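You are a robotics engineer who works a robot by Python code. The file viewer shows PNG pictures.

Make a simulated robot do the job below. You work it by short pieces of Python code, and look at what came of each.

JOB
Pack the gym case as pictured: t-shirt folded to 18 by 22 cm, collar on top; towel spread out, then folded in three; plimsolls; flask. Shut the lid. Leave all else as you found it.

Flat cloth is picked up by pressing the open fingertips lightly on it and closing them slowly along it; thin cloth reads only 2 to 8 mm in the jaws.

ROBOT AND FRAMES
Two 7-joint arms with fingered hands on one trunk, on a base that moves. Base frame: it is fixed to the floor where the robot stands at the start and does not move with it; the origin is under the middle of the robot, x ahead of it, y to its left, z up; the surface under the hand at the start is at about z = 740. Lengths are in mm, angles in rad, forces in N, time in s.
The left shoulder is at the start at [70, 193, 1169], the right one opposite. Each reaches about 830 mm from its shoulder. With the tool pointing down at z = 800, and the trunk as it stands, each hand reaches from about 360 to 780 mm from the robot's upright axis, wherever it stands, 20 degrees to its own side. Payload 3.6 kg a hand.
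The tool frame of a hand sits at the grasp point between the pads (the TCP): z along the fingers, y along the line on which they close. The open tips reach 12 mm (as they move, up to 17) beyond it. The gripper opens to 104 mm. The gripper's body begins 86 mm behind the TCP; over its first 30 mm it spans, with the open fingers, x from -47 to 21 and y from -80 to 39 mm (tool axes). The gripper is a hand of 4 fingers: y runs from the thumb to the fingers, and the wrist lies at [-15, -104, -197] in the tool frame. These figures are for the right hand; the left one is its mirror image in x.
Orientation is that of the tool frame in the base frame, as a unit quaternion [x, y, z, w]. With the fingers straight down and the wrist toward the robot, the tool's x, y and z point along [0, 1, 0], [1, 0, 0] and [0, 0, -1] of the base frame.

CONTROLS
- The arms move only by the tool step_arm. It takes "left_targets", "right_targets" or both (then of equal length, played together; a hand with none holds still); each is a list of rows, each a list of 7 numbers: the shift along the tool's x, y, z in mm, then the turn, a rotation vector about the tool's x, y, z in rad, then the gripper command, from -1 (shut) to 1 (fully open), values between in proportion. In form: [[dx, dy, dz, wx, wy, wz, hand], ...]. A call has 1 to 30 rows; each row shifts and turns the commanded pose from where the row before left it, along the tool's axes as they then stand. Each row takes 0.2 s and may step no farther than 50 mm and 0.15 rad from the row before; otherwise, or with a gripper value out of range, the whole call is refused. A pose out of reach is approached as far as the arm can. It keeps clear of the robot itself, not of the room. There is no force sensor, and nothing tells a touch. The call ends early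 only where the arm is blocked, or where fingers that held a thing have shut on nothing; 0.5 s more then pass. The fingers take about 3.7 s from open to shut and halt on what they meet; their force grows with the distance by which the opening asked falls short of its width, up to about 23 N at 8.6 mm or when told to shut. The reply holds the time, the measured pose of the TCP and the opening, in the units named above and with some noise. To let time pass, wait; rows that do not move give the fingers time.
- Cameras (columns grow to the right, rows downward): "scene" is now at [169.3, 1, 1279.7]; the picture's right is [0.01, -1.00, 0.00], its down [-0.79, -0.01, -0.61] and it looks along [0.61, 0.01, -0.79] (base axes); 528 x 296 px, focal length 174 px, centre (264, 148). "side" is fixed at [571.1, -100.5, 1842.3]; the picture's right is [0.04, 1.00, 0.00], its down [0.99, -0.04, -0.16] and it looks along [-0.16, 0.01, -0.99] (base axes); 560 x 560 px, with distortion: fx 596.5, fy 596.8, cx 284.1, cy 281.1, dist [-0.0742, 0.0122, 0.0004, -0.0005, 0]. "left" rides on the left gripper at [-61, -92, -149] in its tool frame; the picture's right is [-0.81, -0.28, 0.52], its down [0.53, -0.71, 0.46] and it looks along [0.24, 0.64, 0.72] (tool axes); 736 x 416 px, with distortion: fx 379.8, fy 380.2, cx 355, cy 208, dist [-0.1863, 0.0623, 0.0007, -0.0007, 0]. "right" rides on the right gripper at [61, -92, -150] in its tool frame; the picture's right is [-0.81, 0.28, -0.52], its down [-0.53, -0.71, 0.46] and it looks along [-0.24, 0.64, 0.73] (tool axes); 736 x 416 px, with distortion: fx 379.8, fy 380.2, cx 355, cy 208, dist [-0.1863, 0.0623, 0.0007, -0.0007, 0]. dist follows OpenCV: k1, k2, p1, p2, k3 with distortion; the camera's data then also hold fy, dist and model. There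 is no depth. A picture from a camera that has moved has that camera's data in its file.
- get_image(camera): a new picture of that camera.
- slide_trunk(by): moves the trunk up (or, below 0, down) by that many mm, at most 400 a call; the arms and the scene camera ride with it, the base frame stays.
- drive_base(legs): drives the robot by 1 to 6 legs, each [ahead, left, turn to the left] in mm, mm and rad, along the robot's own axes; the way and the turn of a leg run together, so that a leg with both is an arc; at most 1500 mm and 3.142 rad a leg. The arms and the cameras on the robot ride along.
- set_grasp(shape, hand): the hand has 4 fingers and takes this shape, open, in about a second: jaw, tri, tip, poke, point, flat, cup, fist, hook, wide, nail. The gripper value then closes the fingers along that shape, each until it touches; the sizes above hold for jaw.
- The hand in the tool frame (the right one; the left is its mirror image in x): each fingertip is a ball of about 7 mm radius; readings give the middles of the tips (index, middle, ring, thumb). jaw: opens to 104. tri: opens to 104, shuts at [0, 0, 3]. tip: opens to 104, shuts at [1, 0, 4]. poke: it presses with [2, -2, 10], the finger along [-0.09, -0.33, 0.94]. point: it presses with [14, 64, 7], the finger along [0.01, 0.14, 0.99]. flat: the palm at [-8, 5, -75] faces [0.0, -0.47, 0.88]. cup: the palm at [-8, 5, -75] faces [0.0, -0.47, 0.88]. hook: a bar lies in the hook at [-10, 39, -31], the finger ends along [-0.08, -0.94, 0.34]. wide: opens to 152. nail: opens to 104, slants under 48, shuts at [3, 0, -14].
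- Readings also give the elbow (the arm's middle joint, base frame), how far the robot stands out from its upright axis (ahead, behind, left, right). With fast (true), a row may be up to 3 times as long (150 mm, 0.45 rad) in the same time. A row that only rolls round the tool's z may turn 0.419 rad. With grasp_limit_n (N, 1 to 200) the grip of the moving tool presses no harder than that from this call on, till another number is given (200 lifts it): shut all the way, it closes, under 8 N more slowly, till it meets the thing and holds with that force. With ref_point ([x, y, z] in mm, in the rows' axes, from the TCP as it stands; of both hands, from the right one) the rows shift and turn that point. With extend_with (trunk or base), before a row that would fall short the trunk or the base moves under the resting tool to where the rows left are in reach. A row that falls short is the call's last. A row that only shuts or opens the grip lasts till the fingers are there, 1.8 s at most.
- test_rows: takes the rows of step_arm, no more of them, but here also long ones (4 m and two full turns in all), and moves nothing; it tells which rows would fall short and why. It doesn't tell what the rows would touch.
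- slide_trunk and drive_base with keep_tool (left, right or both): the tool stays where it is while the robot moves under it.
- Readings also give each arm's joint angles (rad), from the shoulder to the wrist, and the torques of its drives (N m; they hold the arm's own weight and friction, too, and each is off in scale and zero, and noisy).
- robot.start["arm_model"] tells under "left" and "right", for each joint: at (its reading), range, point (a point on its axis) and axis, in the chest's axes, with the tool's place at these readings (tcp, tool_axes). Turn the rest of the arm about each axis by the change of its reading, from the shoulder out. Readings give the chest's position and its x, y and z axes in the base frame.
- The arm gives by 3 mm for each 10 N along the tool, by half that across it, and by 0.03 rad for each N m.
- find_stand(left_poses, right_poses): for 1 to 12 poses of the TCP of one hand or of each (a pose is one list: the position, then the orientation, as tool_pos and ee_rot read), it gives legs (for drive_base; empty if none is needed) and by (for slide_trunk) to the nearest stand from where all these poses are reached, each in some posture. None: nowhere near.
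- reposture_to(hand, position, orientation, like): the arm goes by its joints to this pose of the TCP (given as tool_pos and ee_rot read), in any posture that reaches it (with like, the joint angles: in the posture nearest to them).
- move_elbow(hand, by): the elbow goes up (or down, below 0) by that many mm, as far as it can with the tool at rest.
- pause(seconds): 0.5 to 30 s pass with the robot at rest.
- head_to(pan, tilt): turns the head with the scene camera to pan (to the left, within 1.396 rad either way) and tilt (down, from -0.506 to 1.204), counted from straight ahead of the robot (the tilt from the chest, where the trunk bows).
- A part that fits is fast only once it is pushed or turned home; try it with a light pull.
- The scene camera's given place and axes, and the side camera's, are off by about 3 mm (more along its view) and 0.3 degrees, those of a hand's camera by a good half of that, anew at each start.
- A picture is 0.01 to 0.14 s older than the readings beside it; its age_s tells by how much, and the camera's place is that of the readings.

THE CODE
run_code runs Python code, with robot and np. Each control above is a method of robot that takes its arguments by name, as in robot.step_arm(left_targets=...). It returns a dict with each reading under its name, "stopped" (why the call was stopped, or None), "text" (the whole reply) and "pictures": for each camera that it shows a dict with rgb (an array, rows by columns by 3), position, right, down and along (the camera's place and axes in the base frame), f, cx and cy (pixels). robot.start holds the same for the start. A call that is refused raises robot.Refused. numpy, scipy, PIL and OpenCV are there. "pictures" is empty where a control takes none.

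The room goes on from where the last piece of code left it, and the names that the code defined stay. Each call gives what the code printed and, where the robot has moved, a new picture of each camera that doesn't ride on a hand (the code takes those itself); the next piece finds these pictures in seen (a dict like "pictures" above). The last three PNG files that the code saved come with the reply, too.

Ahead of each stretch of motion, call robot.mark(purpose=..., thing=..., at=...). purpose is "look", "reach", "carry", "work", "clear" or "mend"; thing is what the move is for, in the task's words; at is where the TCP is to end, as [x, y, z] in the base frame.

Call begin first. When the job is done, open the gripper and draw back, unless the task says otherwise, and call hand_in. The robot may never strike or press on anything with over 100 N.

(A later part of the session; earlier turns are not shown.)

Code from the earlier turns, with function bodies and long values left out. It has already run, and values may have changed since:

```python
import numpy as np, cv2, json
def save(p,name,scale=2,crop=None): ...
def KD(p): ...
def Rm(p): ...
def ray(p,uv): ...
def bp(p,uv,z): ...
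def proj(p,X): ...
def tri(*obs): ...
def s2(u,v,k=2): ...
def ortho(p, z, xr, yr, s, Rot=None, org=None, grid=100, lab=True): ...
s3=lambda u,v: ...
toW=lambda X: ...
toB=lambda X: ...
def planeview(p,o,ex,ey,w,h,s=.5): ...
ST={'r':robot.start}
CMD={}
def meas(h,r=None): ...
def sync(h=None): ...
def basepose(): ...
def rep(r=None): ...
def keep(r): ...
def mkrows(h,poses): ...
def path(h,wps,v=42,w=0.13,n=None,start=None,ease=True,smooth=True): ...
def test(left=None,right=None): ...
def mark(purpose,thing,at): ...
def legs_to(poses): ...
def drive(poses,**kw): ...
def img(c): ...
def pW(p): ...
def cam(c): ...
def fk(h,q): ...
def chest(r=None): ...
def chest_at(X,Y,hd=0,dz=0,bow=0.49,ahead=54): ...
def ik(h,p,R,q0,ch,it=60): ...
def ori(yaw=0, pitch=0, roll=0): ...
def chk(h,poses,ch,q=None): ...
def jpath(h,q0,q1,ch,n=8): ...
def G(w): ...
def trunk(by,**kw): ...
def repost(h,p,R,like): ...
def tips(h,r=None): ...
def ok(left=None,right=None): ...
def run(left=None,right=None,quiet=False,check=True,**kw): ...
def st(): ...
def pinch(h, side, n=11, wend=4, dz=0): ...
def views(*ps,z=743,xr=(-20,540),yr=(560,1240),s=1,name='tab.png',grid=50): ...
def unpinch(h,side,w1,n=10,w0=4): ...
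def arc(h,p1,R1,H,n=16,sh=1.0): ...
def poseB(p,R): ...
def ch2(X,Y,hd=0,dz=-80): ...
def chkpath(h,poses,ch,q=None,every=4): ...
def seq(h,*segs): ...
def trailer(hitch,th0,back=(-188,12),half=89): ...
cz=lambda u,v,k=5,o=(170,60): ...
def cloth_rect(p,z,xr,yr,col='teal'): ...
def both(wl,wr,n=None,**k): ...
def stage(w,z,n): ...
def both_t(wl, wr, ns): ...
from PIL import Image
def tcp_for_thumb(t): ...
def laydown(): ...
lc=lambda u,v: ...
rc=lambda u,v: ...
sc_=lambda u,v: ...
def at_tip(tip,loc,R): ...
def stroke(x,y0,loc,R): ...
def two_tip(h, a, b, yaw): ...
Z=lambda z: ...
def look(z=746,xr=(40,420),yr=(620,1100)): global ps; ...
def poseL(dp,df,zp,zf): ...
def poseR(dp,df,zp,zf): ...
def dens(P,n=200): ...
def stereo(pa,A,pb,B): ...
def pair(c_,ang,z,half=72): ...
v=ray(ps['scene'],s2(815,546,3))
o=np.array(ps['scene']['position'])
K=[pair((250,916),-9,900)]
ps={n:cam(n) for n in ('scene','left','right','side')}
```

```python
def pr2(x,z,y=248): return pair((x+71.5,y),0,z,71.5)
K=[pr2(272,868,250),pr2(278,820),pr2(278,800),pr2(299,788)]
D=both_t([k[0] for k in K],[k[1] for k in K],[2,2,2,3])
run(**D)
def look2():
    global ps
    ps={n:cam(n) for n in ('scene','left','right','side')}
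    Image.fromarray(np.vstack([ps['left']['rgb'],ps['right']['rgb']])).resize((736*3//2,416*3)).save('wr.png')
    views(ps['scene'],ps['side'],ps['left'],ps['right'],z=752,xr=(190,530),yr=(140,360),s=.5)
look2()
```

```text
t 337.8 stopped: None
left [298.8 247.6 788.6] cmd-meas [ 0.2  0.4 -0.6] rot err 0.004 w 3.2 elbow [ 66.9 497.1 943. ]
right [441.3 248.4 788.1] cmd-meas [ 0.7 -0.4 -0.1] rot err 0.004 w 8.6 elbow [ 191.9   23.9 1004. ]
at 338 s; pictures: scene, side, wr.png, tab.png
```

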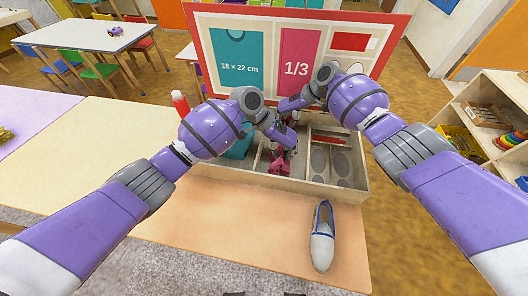

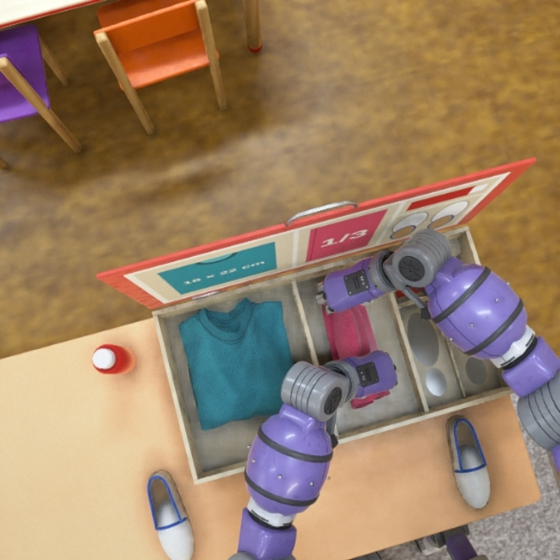

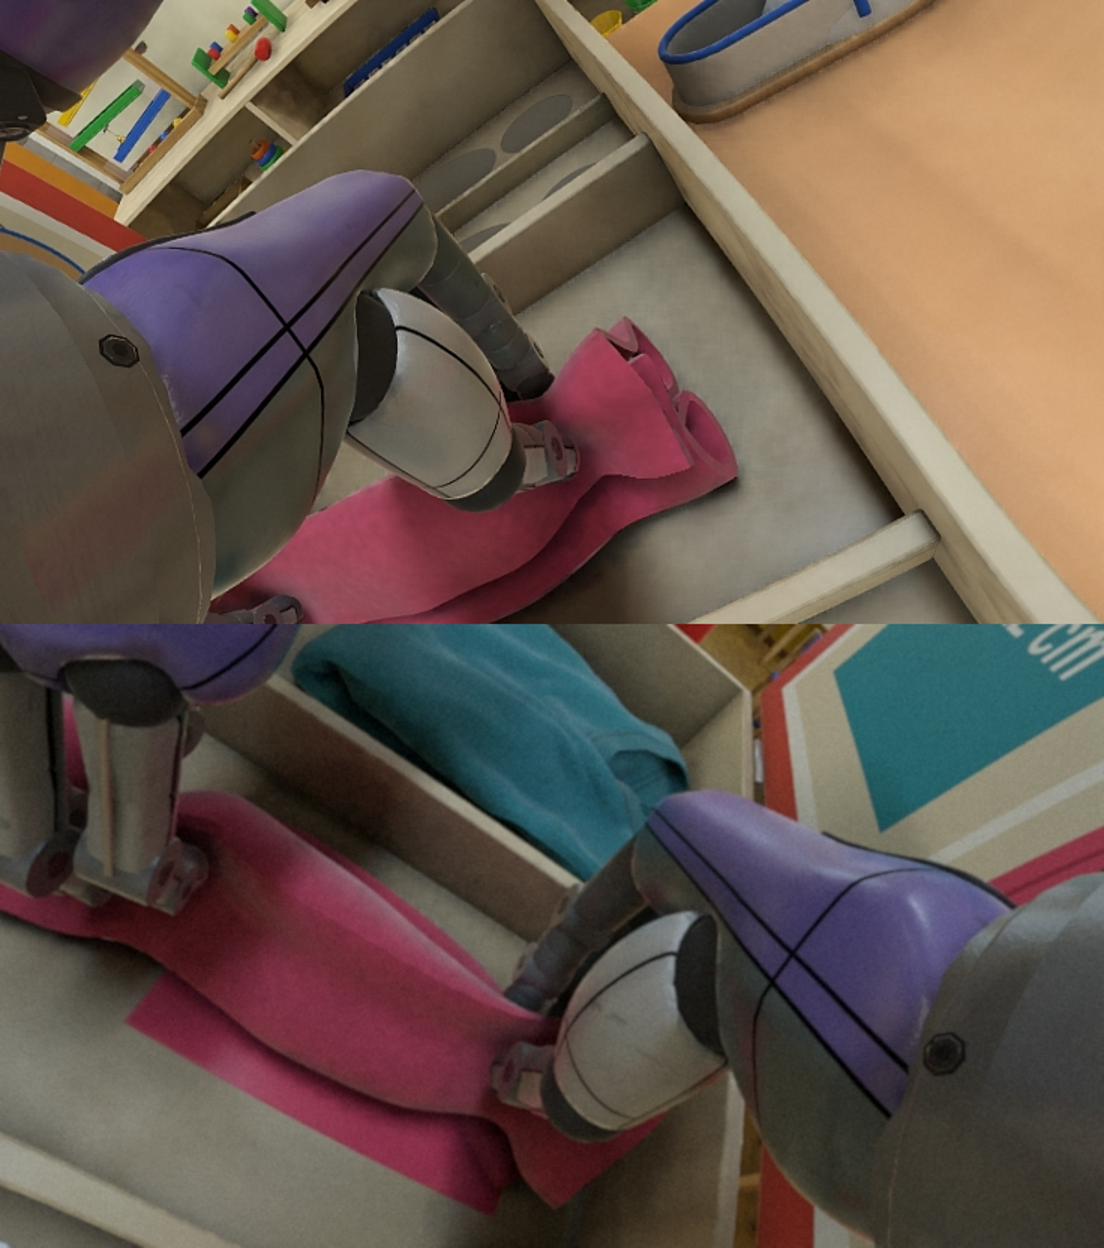

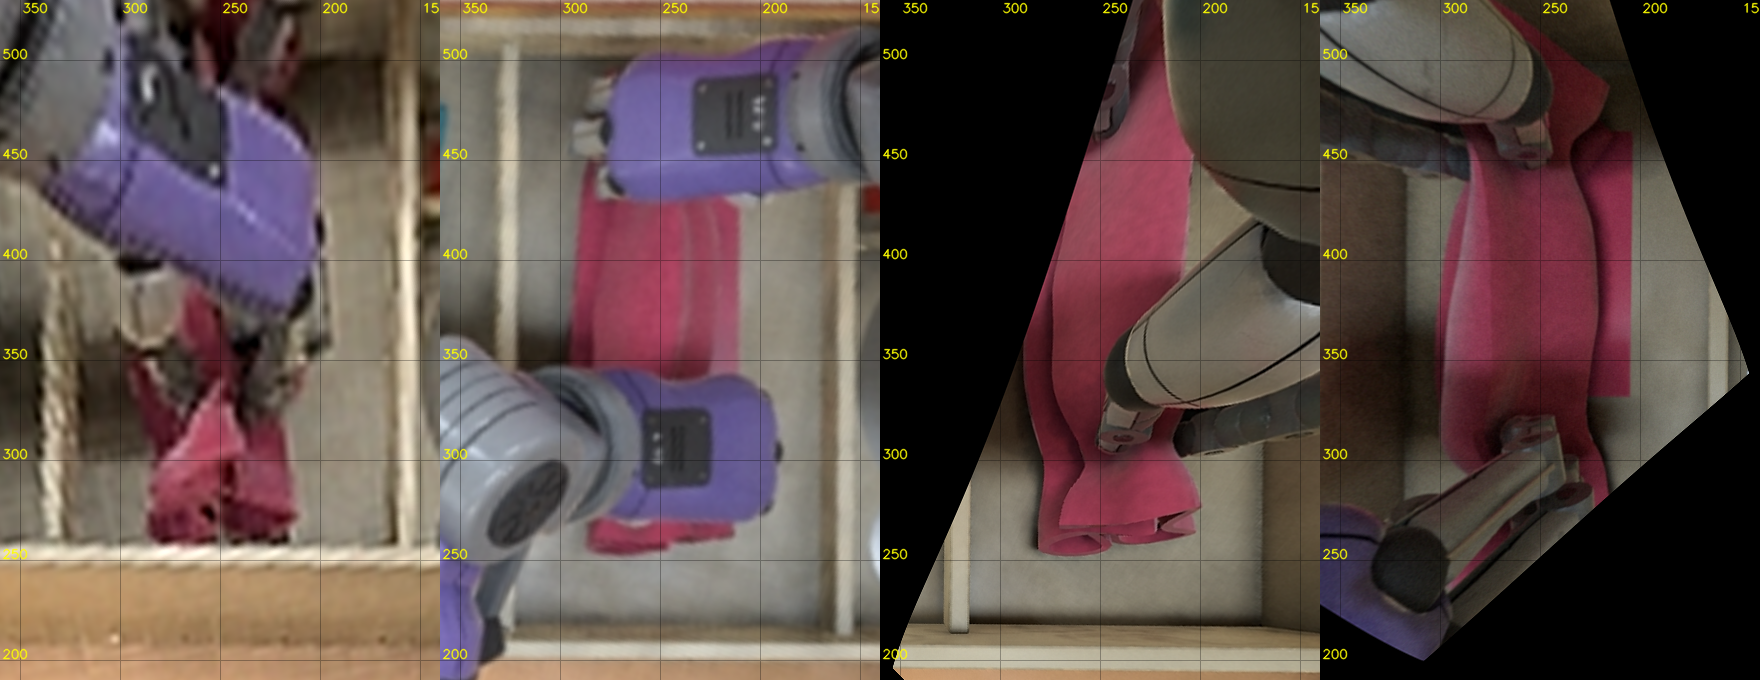

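```python
K=[pr2(276,778,247),pr2(288,768,247)]
D=both_t([k[0] for k in K],[k[1] for k in K],[4,3])
run(**D); look2()
```

```text
t 339.5 stopped: None
left [285.9 245.9 772.3] cmd-meas [ 2.1  1.1 -4.3] rot err 0.006 w 3.2 elbow [ 56.2 499.7 933. ]
right [428.5 248.4 772.8] cmd-meas [ 2.5 -1.4 -4.8] rot err 0.004 w 9.0 elbow [183.7  15.5 989. ]
at 340 s; pictures: scene, side, wr.png, tab.png
```

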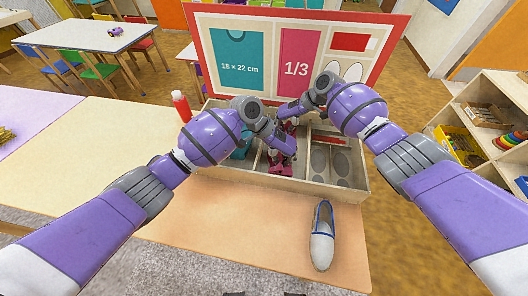

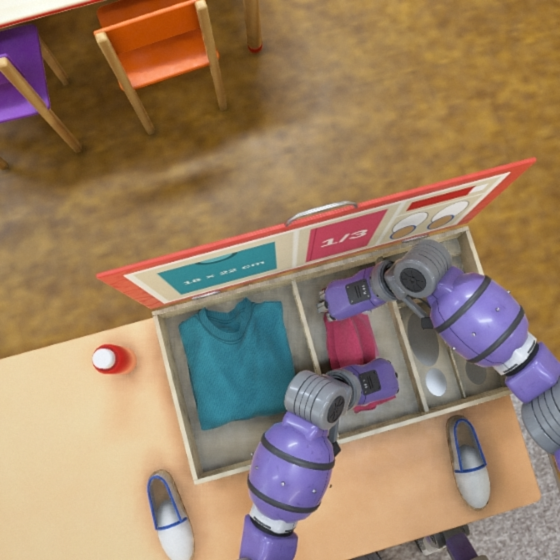

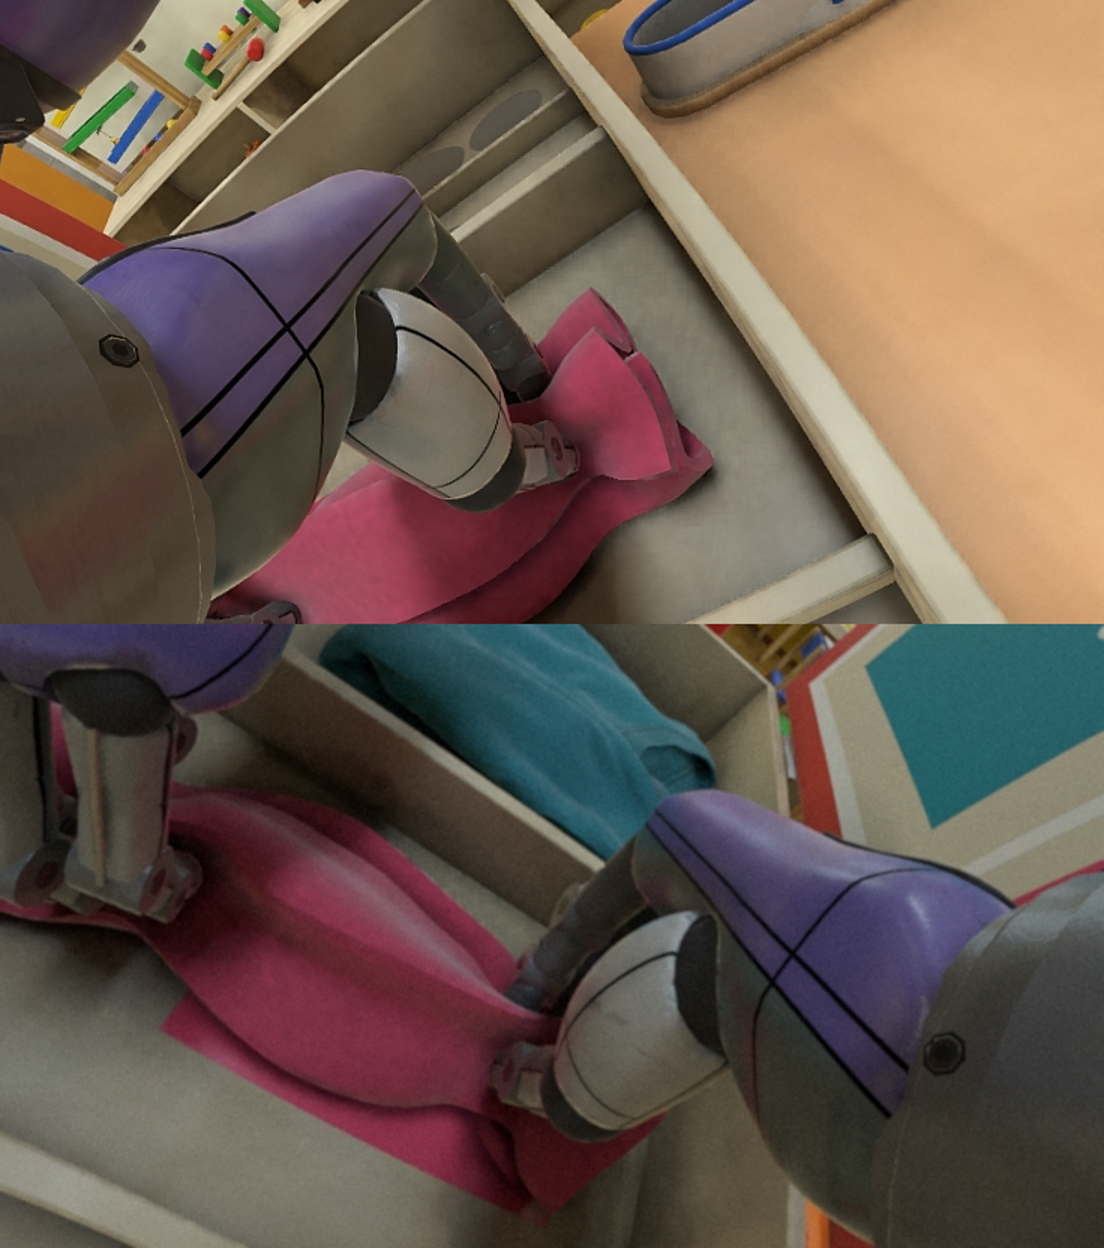

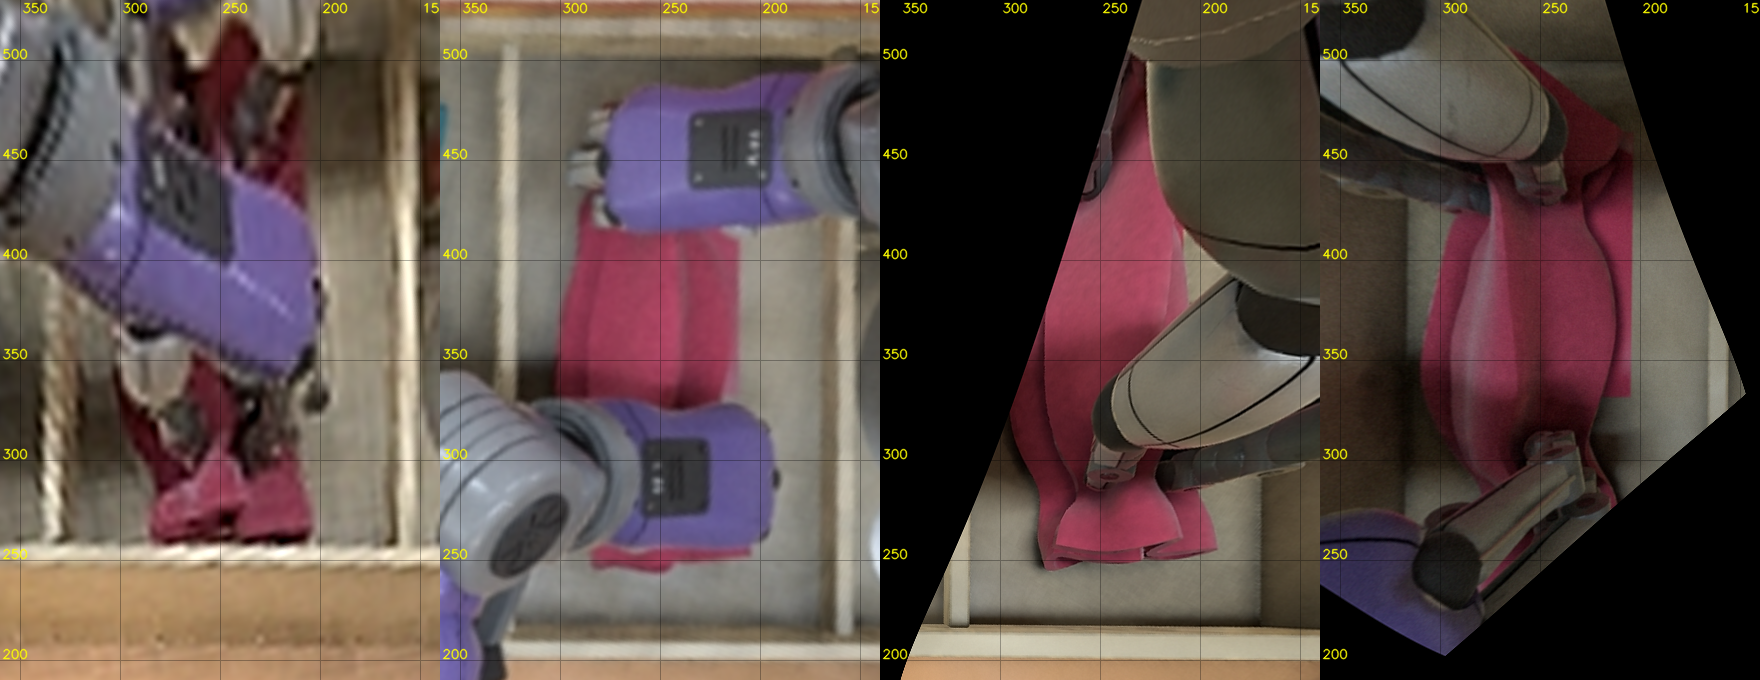

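```python
mark('clear','folded towel, smooth and let go',(286,247,850))
L=[];Rr=[]
for i in range(1,12):
    u_=i/11; a,b=pr2(286.5,770-3*min(1,u_*1.5),247); w=8+(62-8)*u_
    L.append((a[0],a[1],G(w))); Rr.append((b[0],b[1],G(w)))
for z in (774,790):
    a,b=pr2(286.5,z,247); L.append((a[0],a[1],G(63))); Rr.append((b[0],b[1],G(63)))
run(L,Rr); look2()
```

```text
t 346.1 stopped: None
left [286.  247.3 790.4] cmd-meas [ 0.5 -0.3 -0.4] rot err 0.004 w 53.6 elbow [ 59.3 504.1 937. ]
right [429.4 247.  790. ] cmd-meas [0.1 0.  0. ] rot err 0.004 w 63.0 elbow [185.   8. 993.]
at 346 s; pictures: scene, side, wr.png, tab.png
```

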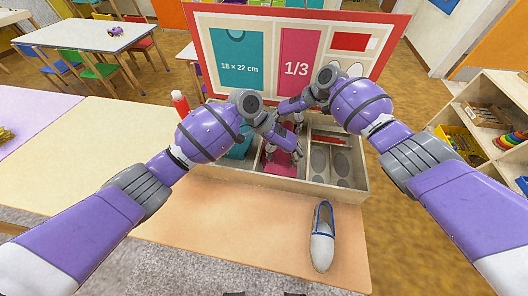

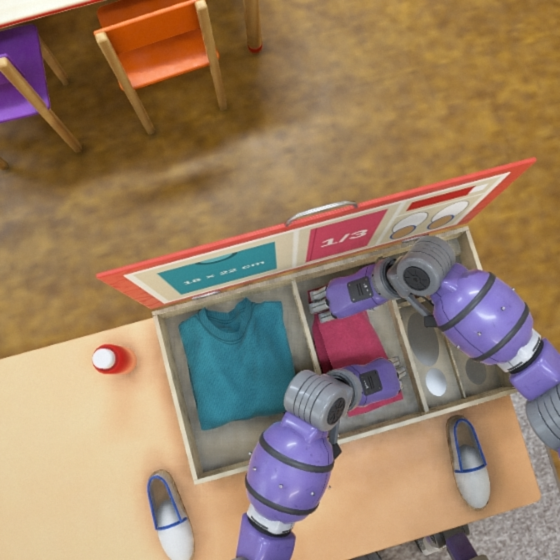

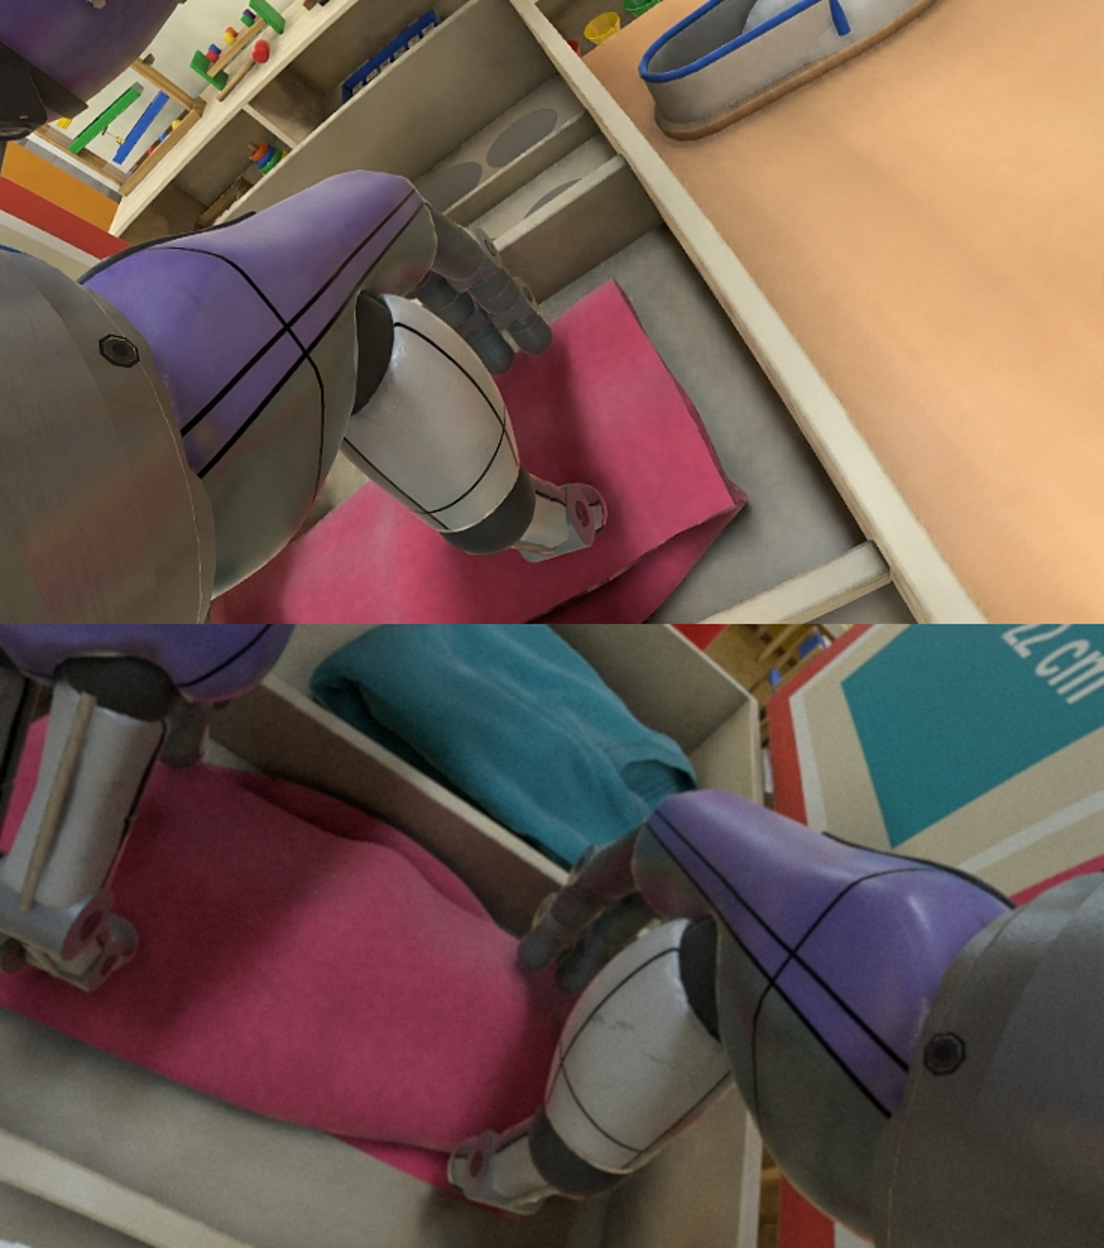

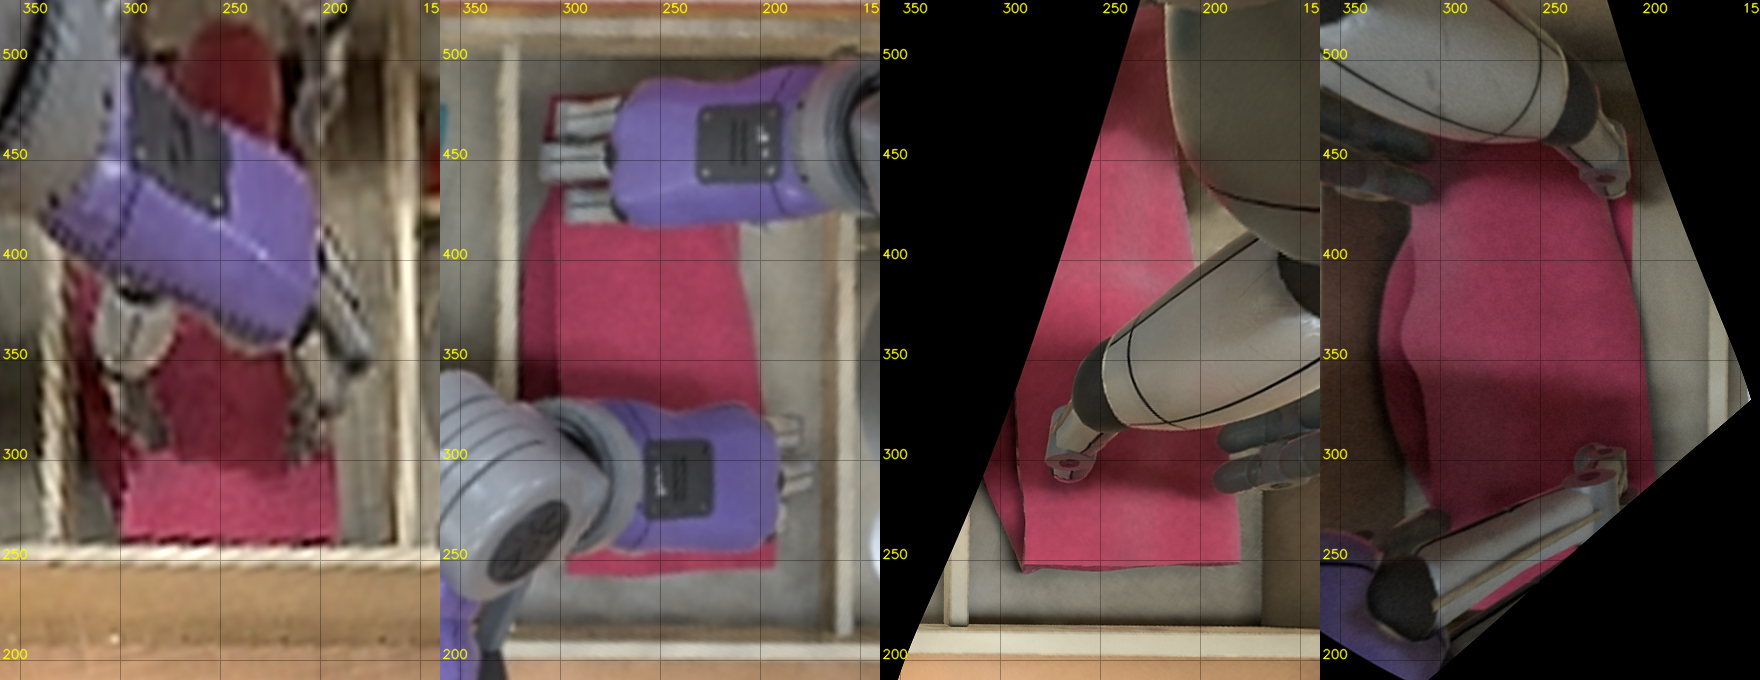

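```python
L=path('left',[((280,255,850),ori(-85,0)),((200,420,900),ori(-45,0),G(80))])
Rr=path('right',[((425,243,835),ori(89,0)),((395,215,880),ori(80,0),G(50))],n=len(L))
run(L,Rr); look2(); save(ps['side'],'c.png',5,(280,250,440,440))
```

```text
t 348.3 stopped: None
left [199.3 420.1 900.5] cmd-meas [ 0.7 -0.1 -0.5] rot err 0.004 w 81.0 elbow [-74.  651.3 960. ]
right [394.3 214.7 879.9] cmd-meas [0.7 0.3 0.1] rot err 0.005 w 50.0 elbow [ 173.3  -66.3 1000.9]
at 348 s; pictures: scene, side, wr.png, tab.png, c.png
```

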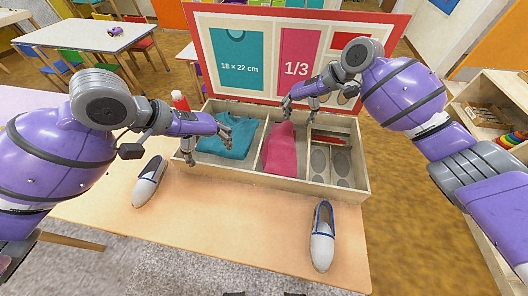

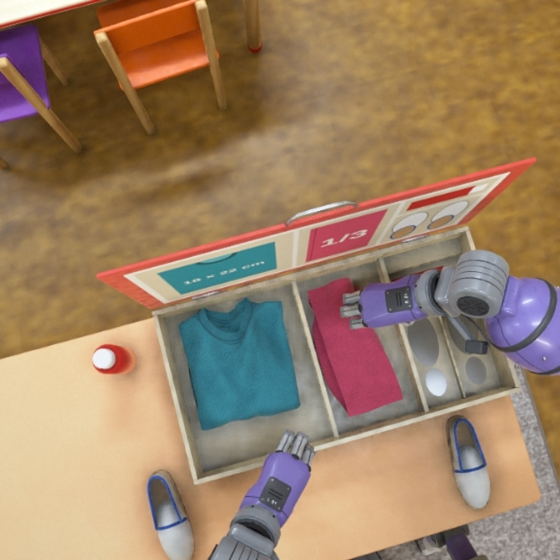

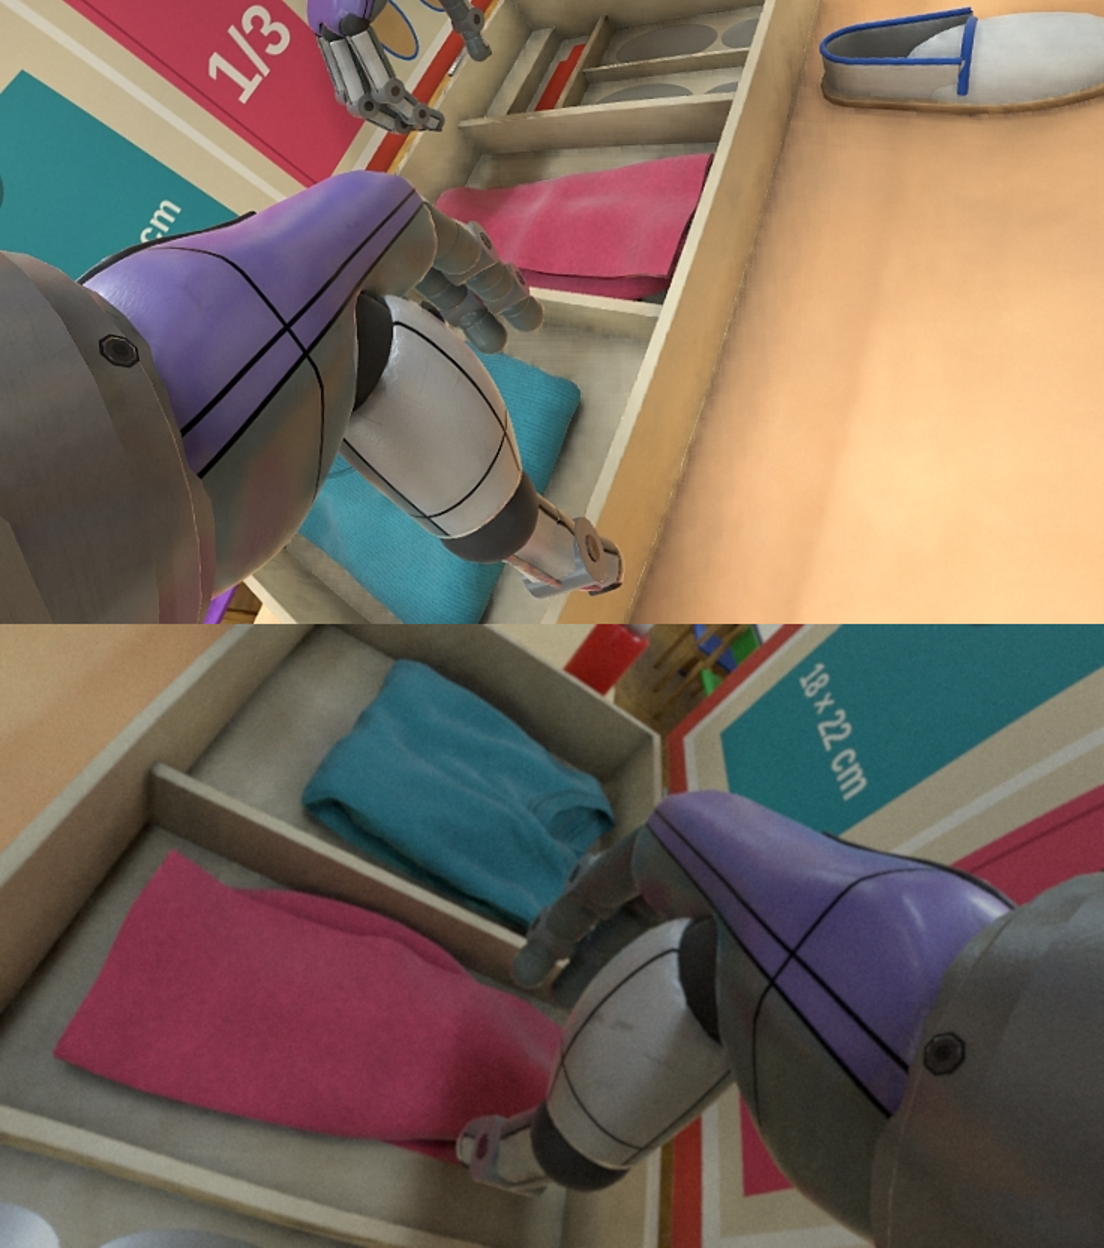

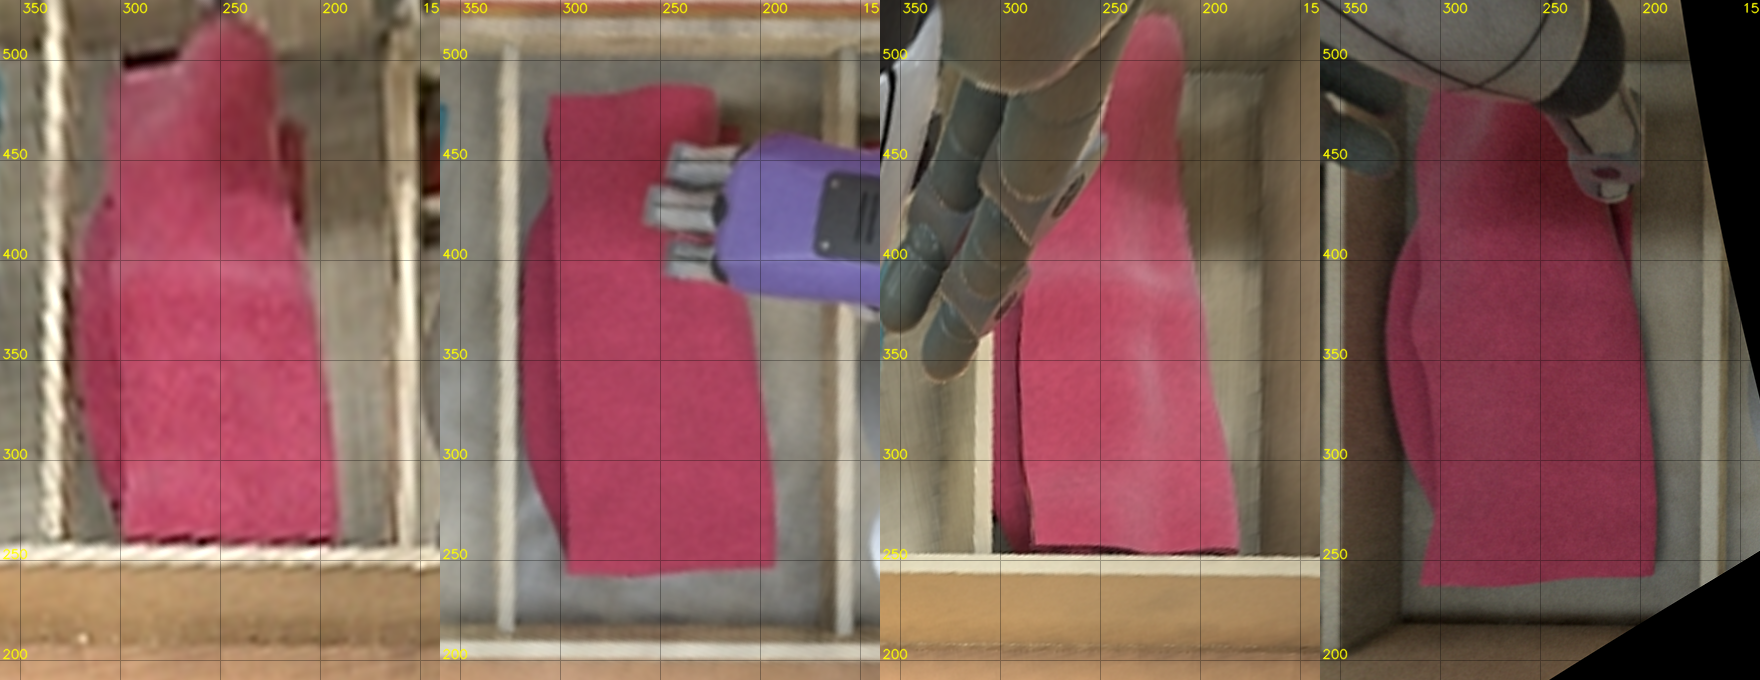

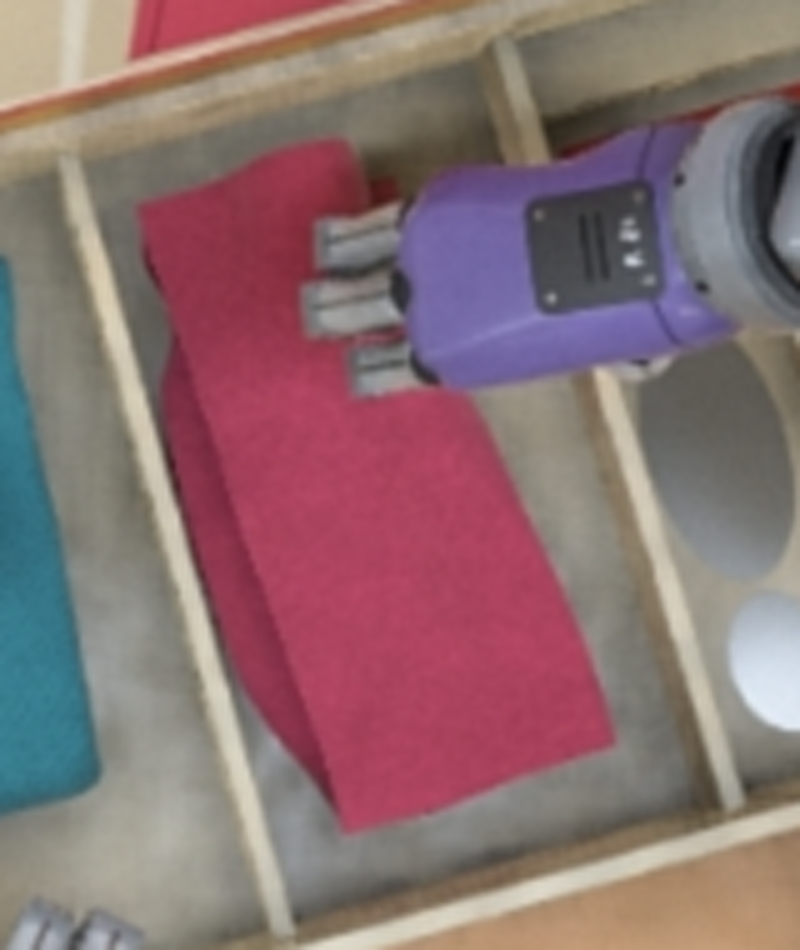

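```python
def zoom(p,box,k,name,gain=1.0,gam=1.0):
    im=p['rgb'][box[1]:box[3],box[0]:box[2]].astype(float)/255; im=np.clip((im*gain)**gam,0,1)
    Image.fromarray((im*255).astype('u1')).resize(((box[2]-box[0])*k,(box[3]-box[1])*k),Image.BICUBIC).save(name)
zoom(ps['left'],(270,70,490,220),6,'a.png',1.1)
zoom(ps['right'],(220,200,420,400),5,'b.png',1.9)
zoom(ps['scene'],(255,112,310,180),16,'c.png',1.1)
print(ps['right']['position'],ps['left']['position'],ps['scene']['position'])
```

```text
[ 317.   134.6 1028.4] [  90.5  441.9 1049.9] [ -23.2  240.7 1253.8]
at 348 s; pictures: a.png, b.png, c.png
```

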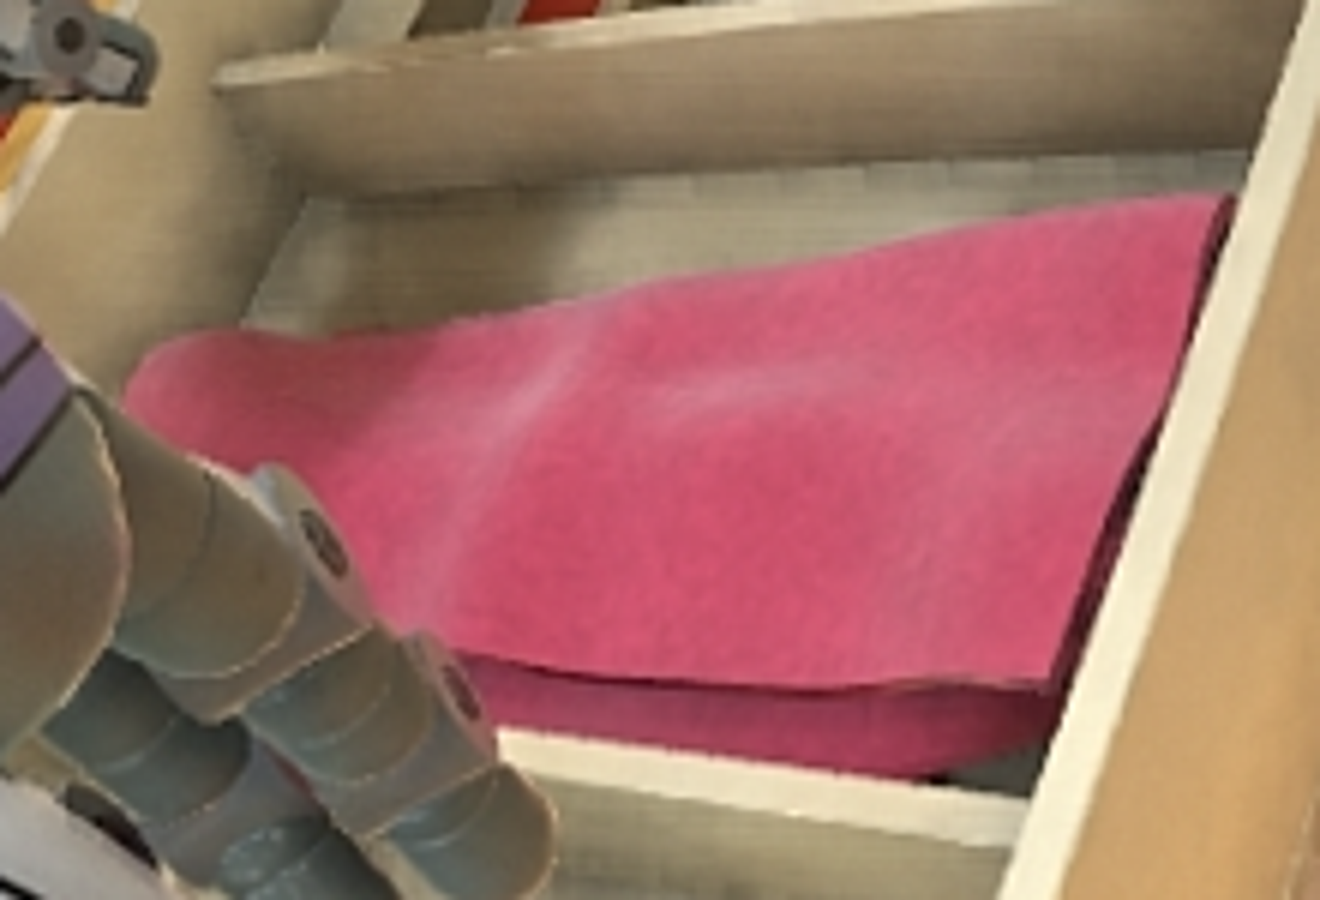

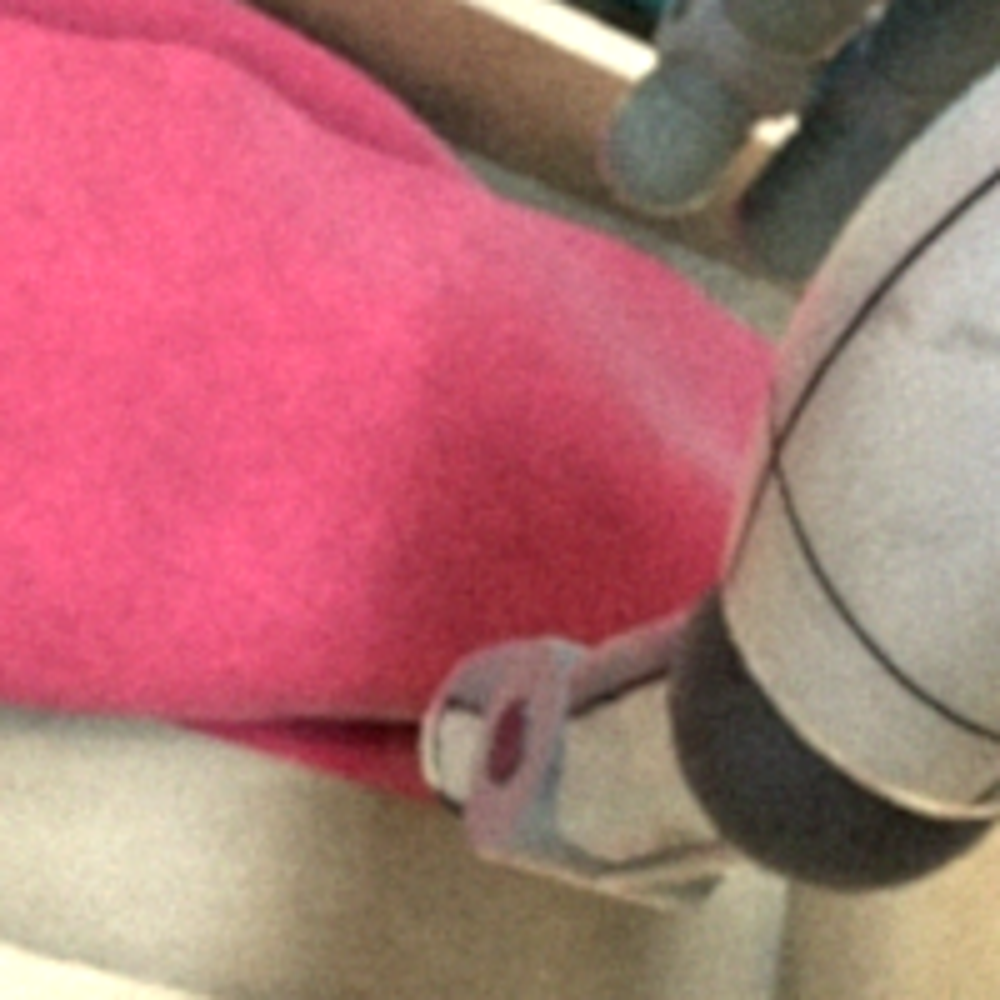

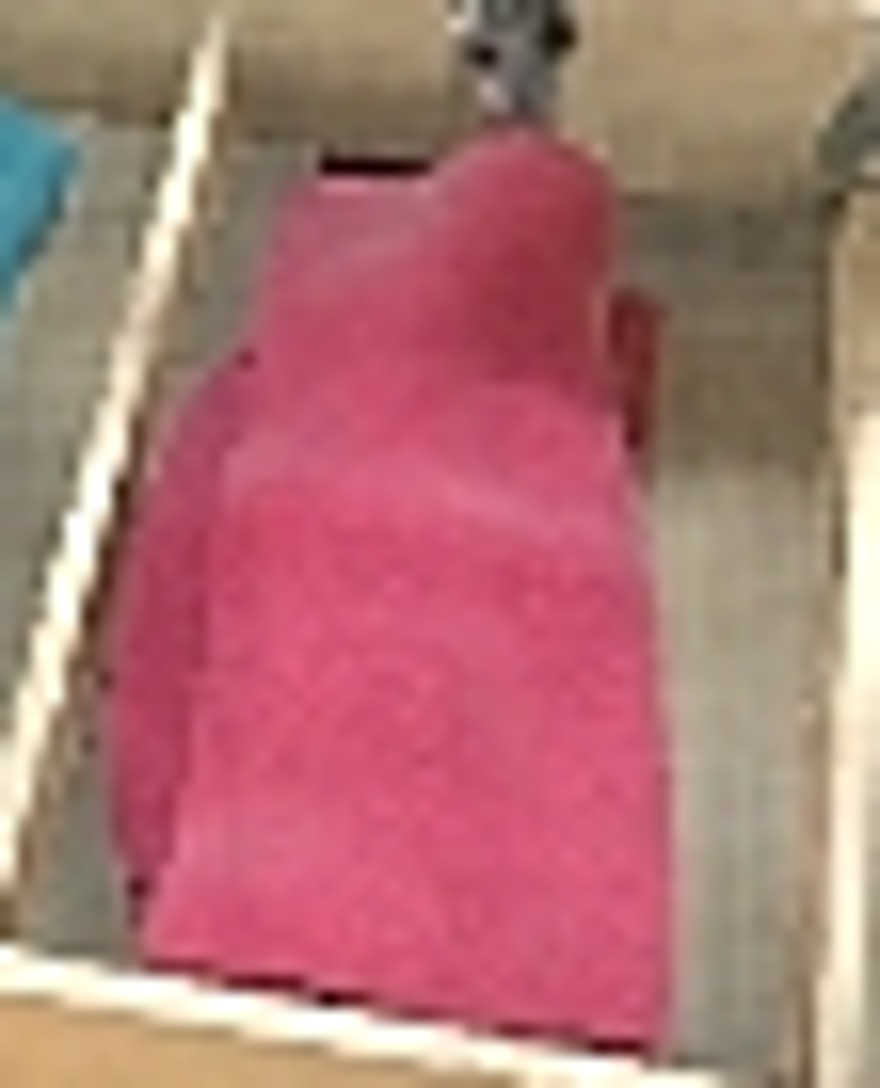

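```python
from scipy.optimize import least_squares
def thumb_index(a,b,roll,yaw0,sx=1):
    a=np.array(a,float);b=np.array(b,float)
    def loc(w): return np.array([0,-w/2-7.5,3.]),np.array([6*sx,w/2+7,4.])
    def f(x):
        t_,i_=loc(x[2]); return ori(x[0],x[1],roll)@(i_-t_)-(b-a)
    x=least_squares(f,[yaw0,0,np.linalg.norm(b-a)-14]).x; R=ori(x[0],x[1],roll)
    return (a-R@loc(x[2])[0],R,G(x[2]))
K=[((455,207,822),(446,283,812)),((462,207,790),(452,283,776)),((463,208,778),(453,284,763.5)),((463,228,775),(453,284,763.5)),((463,243,769),(453,284,763.5)),((463,243,765),(453,284,763.5)),((463,214,764.5),(453,284,763.5)),((460,213,790),(450,284,790)),((420,190,855),(412,260,855))]
W_=[thumb_index(a,b,-14,90) for a,b in K]
for p_,R_,g_ in W_: print(p_.round(),'wrist',(p_+R_@[-15,-104,-197]).round(),'ring',(p_+R_@[-28,(g_+1)*26+8,0]).round(),'body',(p_+R_@[-47,20,-100]).round())
D=both_t([CMD['left']]*len(W_),W_,[3,2,2,4,3,2,5,2,3])
print(ok(None,D['right']))
```

```text
[453. 246. 821.] wrist [ 423.  160. 1025.] ring [478. 287. 824.] body [473. 277. 927.]
[459. 246. 787.] wrist [430. 170. 995.] ring [484. 288. 788.] body [478. 283. 891.]
[460. 247. 775.] wrist [431. 173. 983.] ring [485. 289. 775.] body [479. 285. 879.]
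[460. 257. 773.] wrist [433. 183. 982.] ring [485. 289. 775.] body [478. 295. 877.]
[460. 264. 770.] wrist [437. 172. 972.] ring [485. 289. 776.] body [478. 294. 877.]
[460. 264. 768.] wrist [439. 153. 961.] ring [485. 288. 776.] body [479. 284. 877.]
[460. 249. 768.] wrist [434. 140. 961.] ring [485. 287. 776.] body [480. 268. 877.]
[457. 249. 794.] wrist [431. 136. 985.] ring [482. 287. 802.] body [477. 266. 903.]
[418. 225. 859.] wrist [ 389.  113. 1050.] ring [444. 262. 867.] body [439. 242. 968.]
True
at 348 s; pictures: scene, side
```

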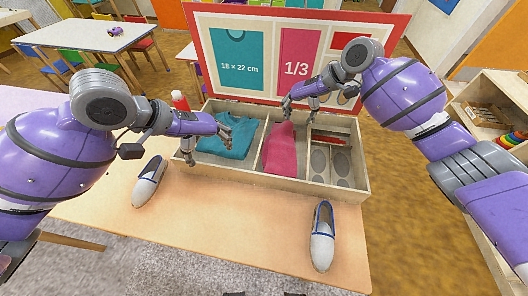

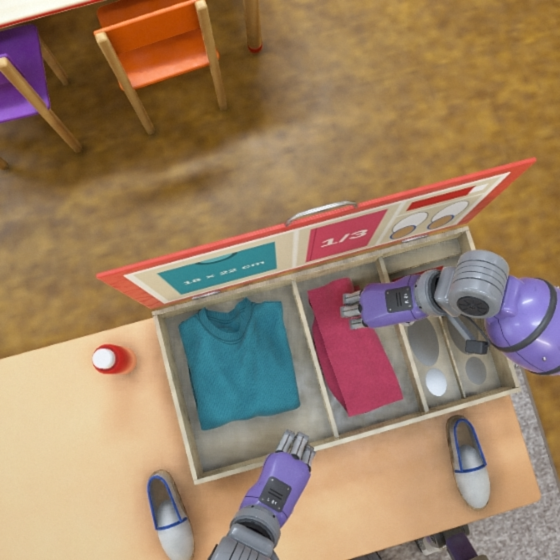

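```python
mark('work','towel, smooth the far corner',W_[6][0])
run(right=D['right'][:14]); look2(); zoom(ps['scene'],(255,112,310,180),14,'c.png',1.1); st()
```

```text
t 351.6 stopped: None
left [199.6 419.8 900.4] cmd-meas [ 0.4  0.2 -0.4] rot err 0.003 w 81.0 elbow [-73. 651. 960.]
right [460.1 264.1 772.3] cmd-meas [-0.1  0.2 -2. ] rot err 0.009 w 23.0 elbow [186.   25.3 992. ]
left tips [[-5.7, 47.1, 4.4], [10.9, 47.2, 4.6], [26.8, 47.8, 0.1], [0.4, -47.5, 3.6]] 
  W [[228.8, 382.4, 896.1], [240.7, 394.1, 895.9], [252.3, 404.9, 900.4], [166.4, 453.7, 896.7]] tau [9.43, 5.95, 5.82, 1.56, -0.29, 0.44, 0.0]
right tips [[5.8, 16.0, 3.1], [-11.1, 18.7, 3.0], [-28.8, 14.9, 0.1], [0.2, -12.0, 1.5]] 
  W [[453.7, 279.2, 766.8], [469.6, 283.8, 770.8], [486.3, 282.2, 778.3], [461.4, 252.1, 771.6]] tau [15.54, 0.79, 3.19, 3.65, 0.22, 0.28, 0.12]
at 352 s; pictures: scene, side, wr.png, tab.png, c.png
```

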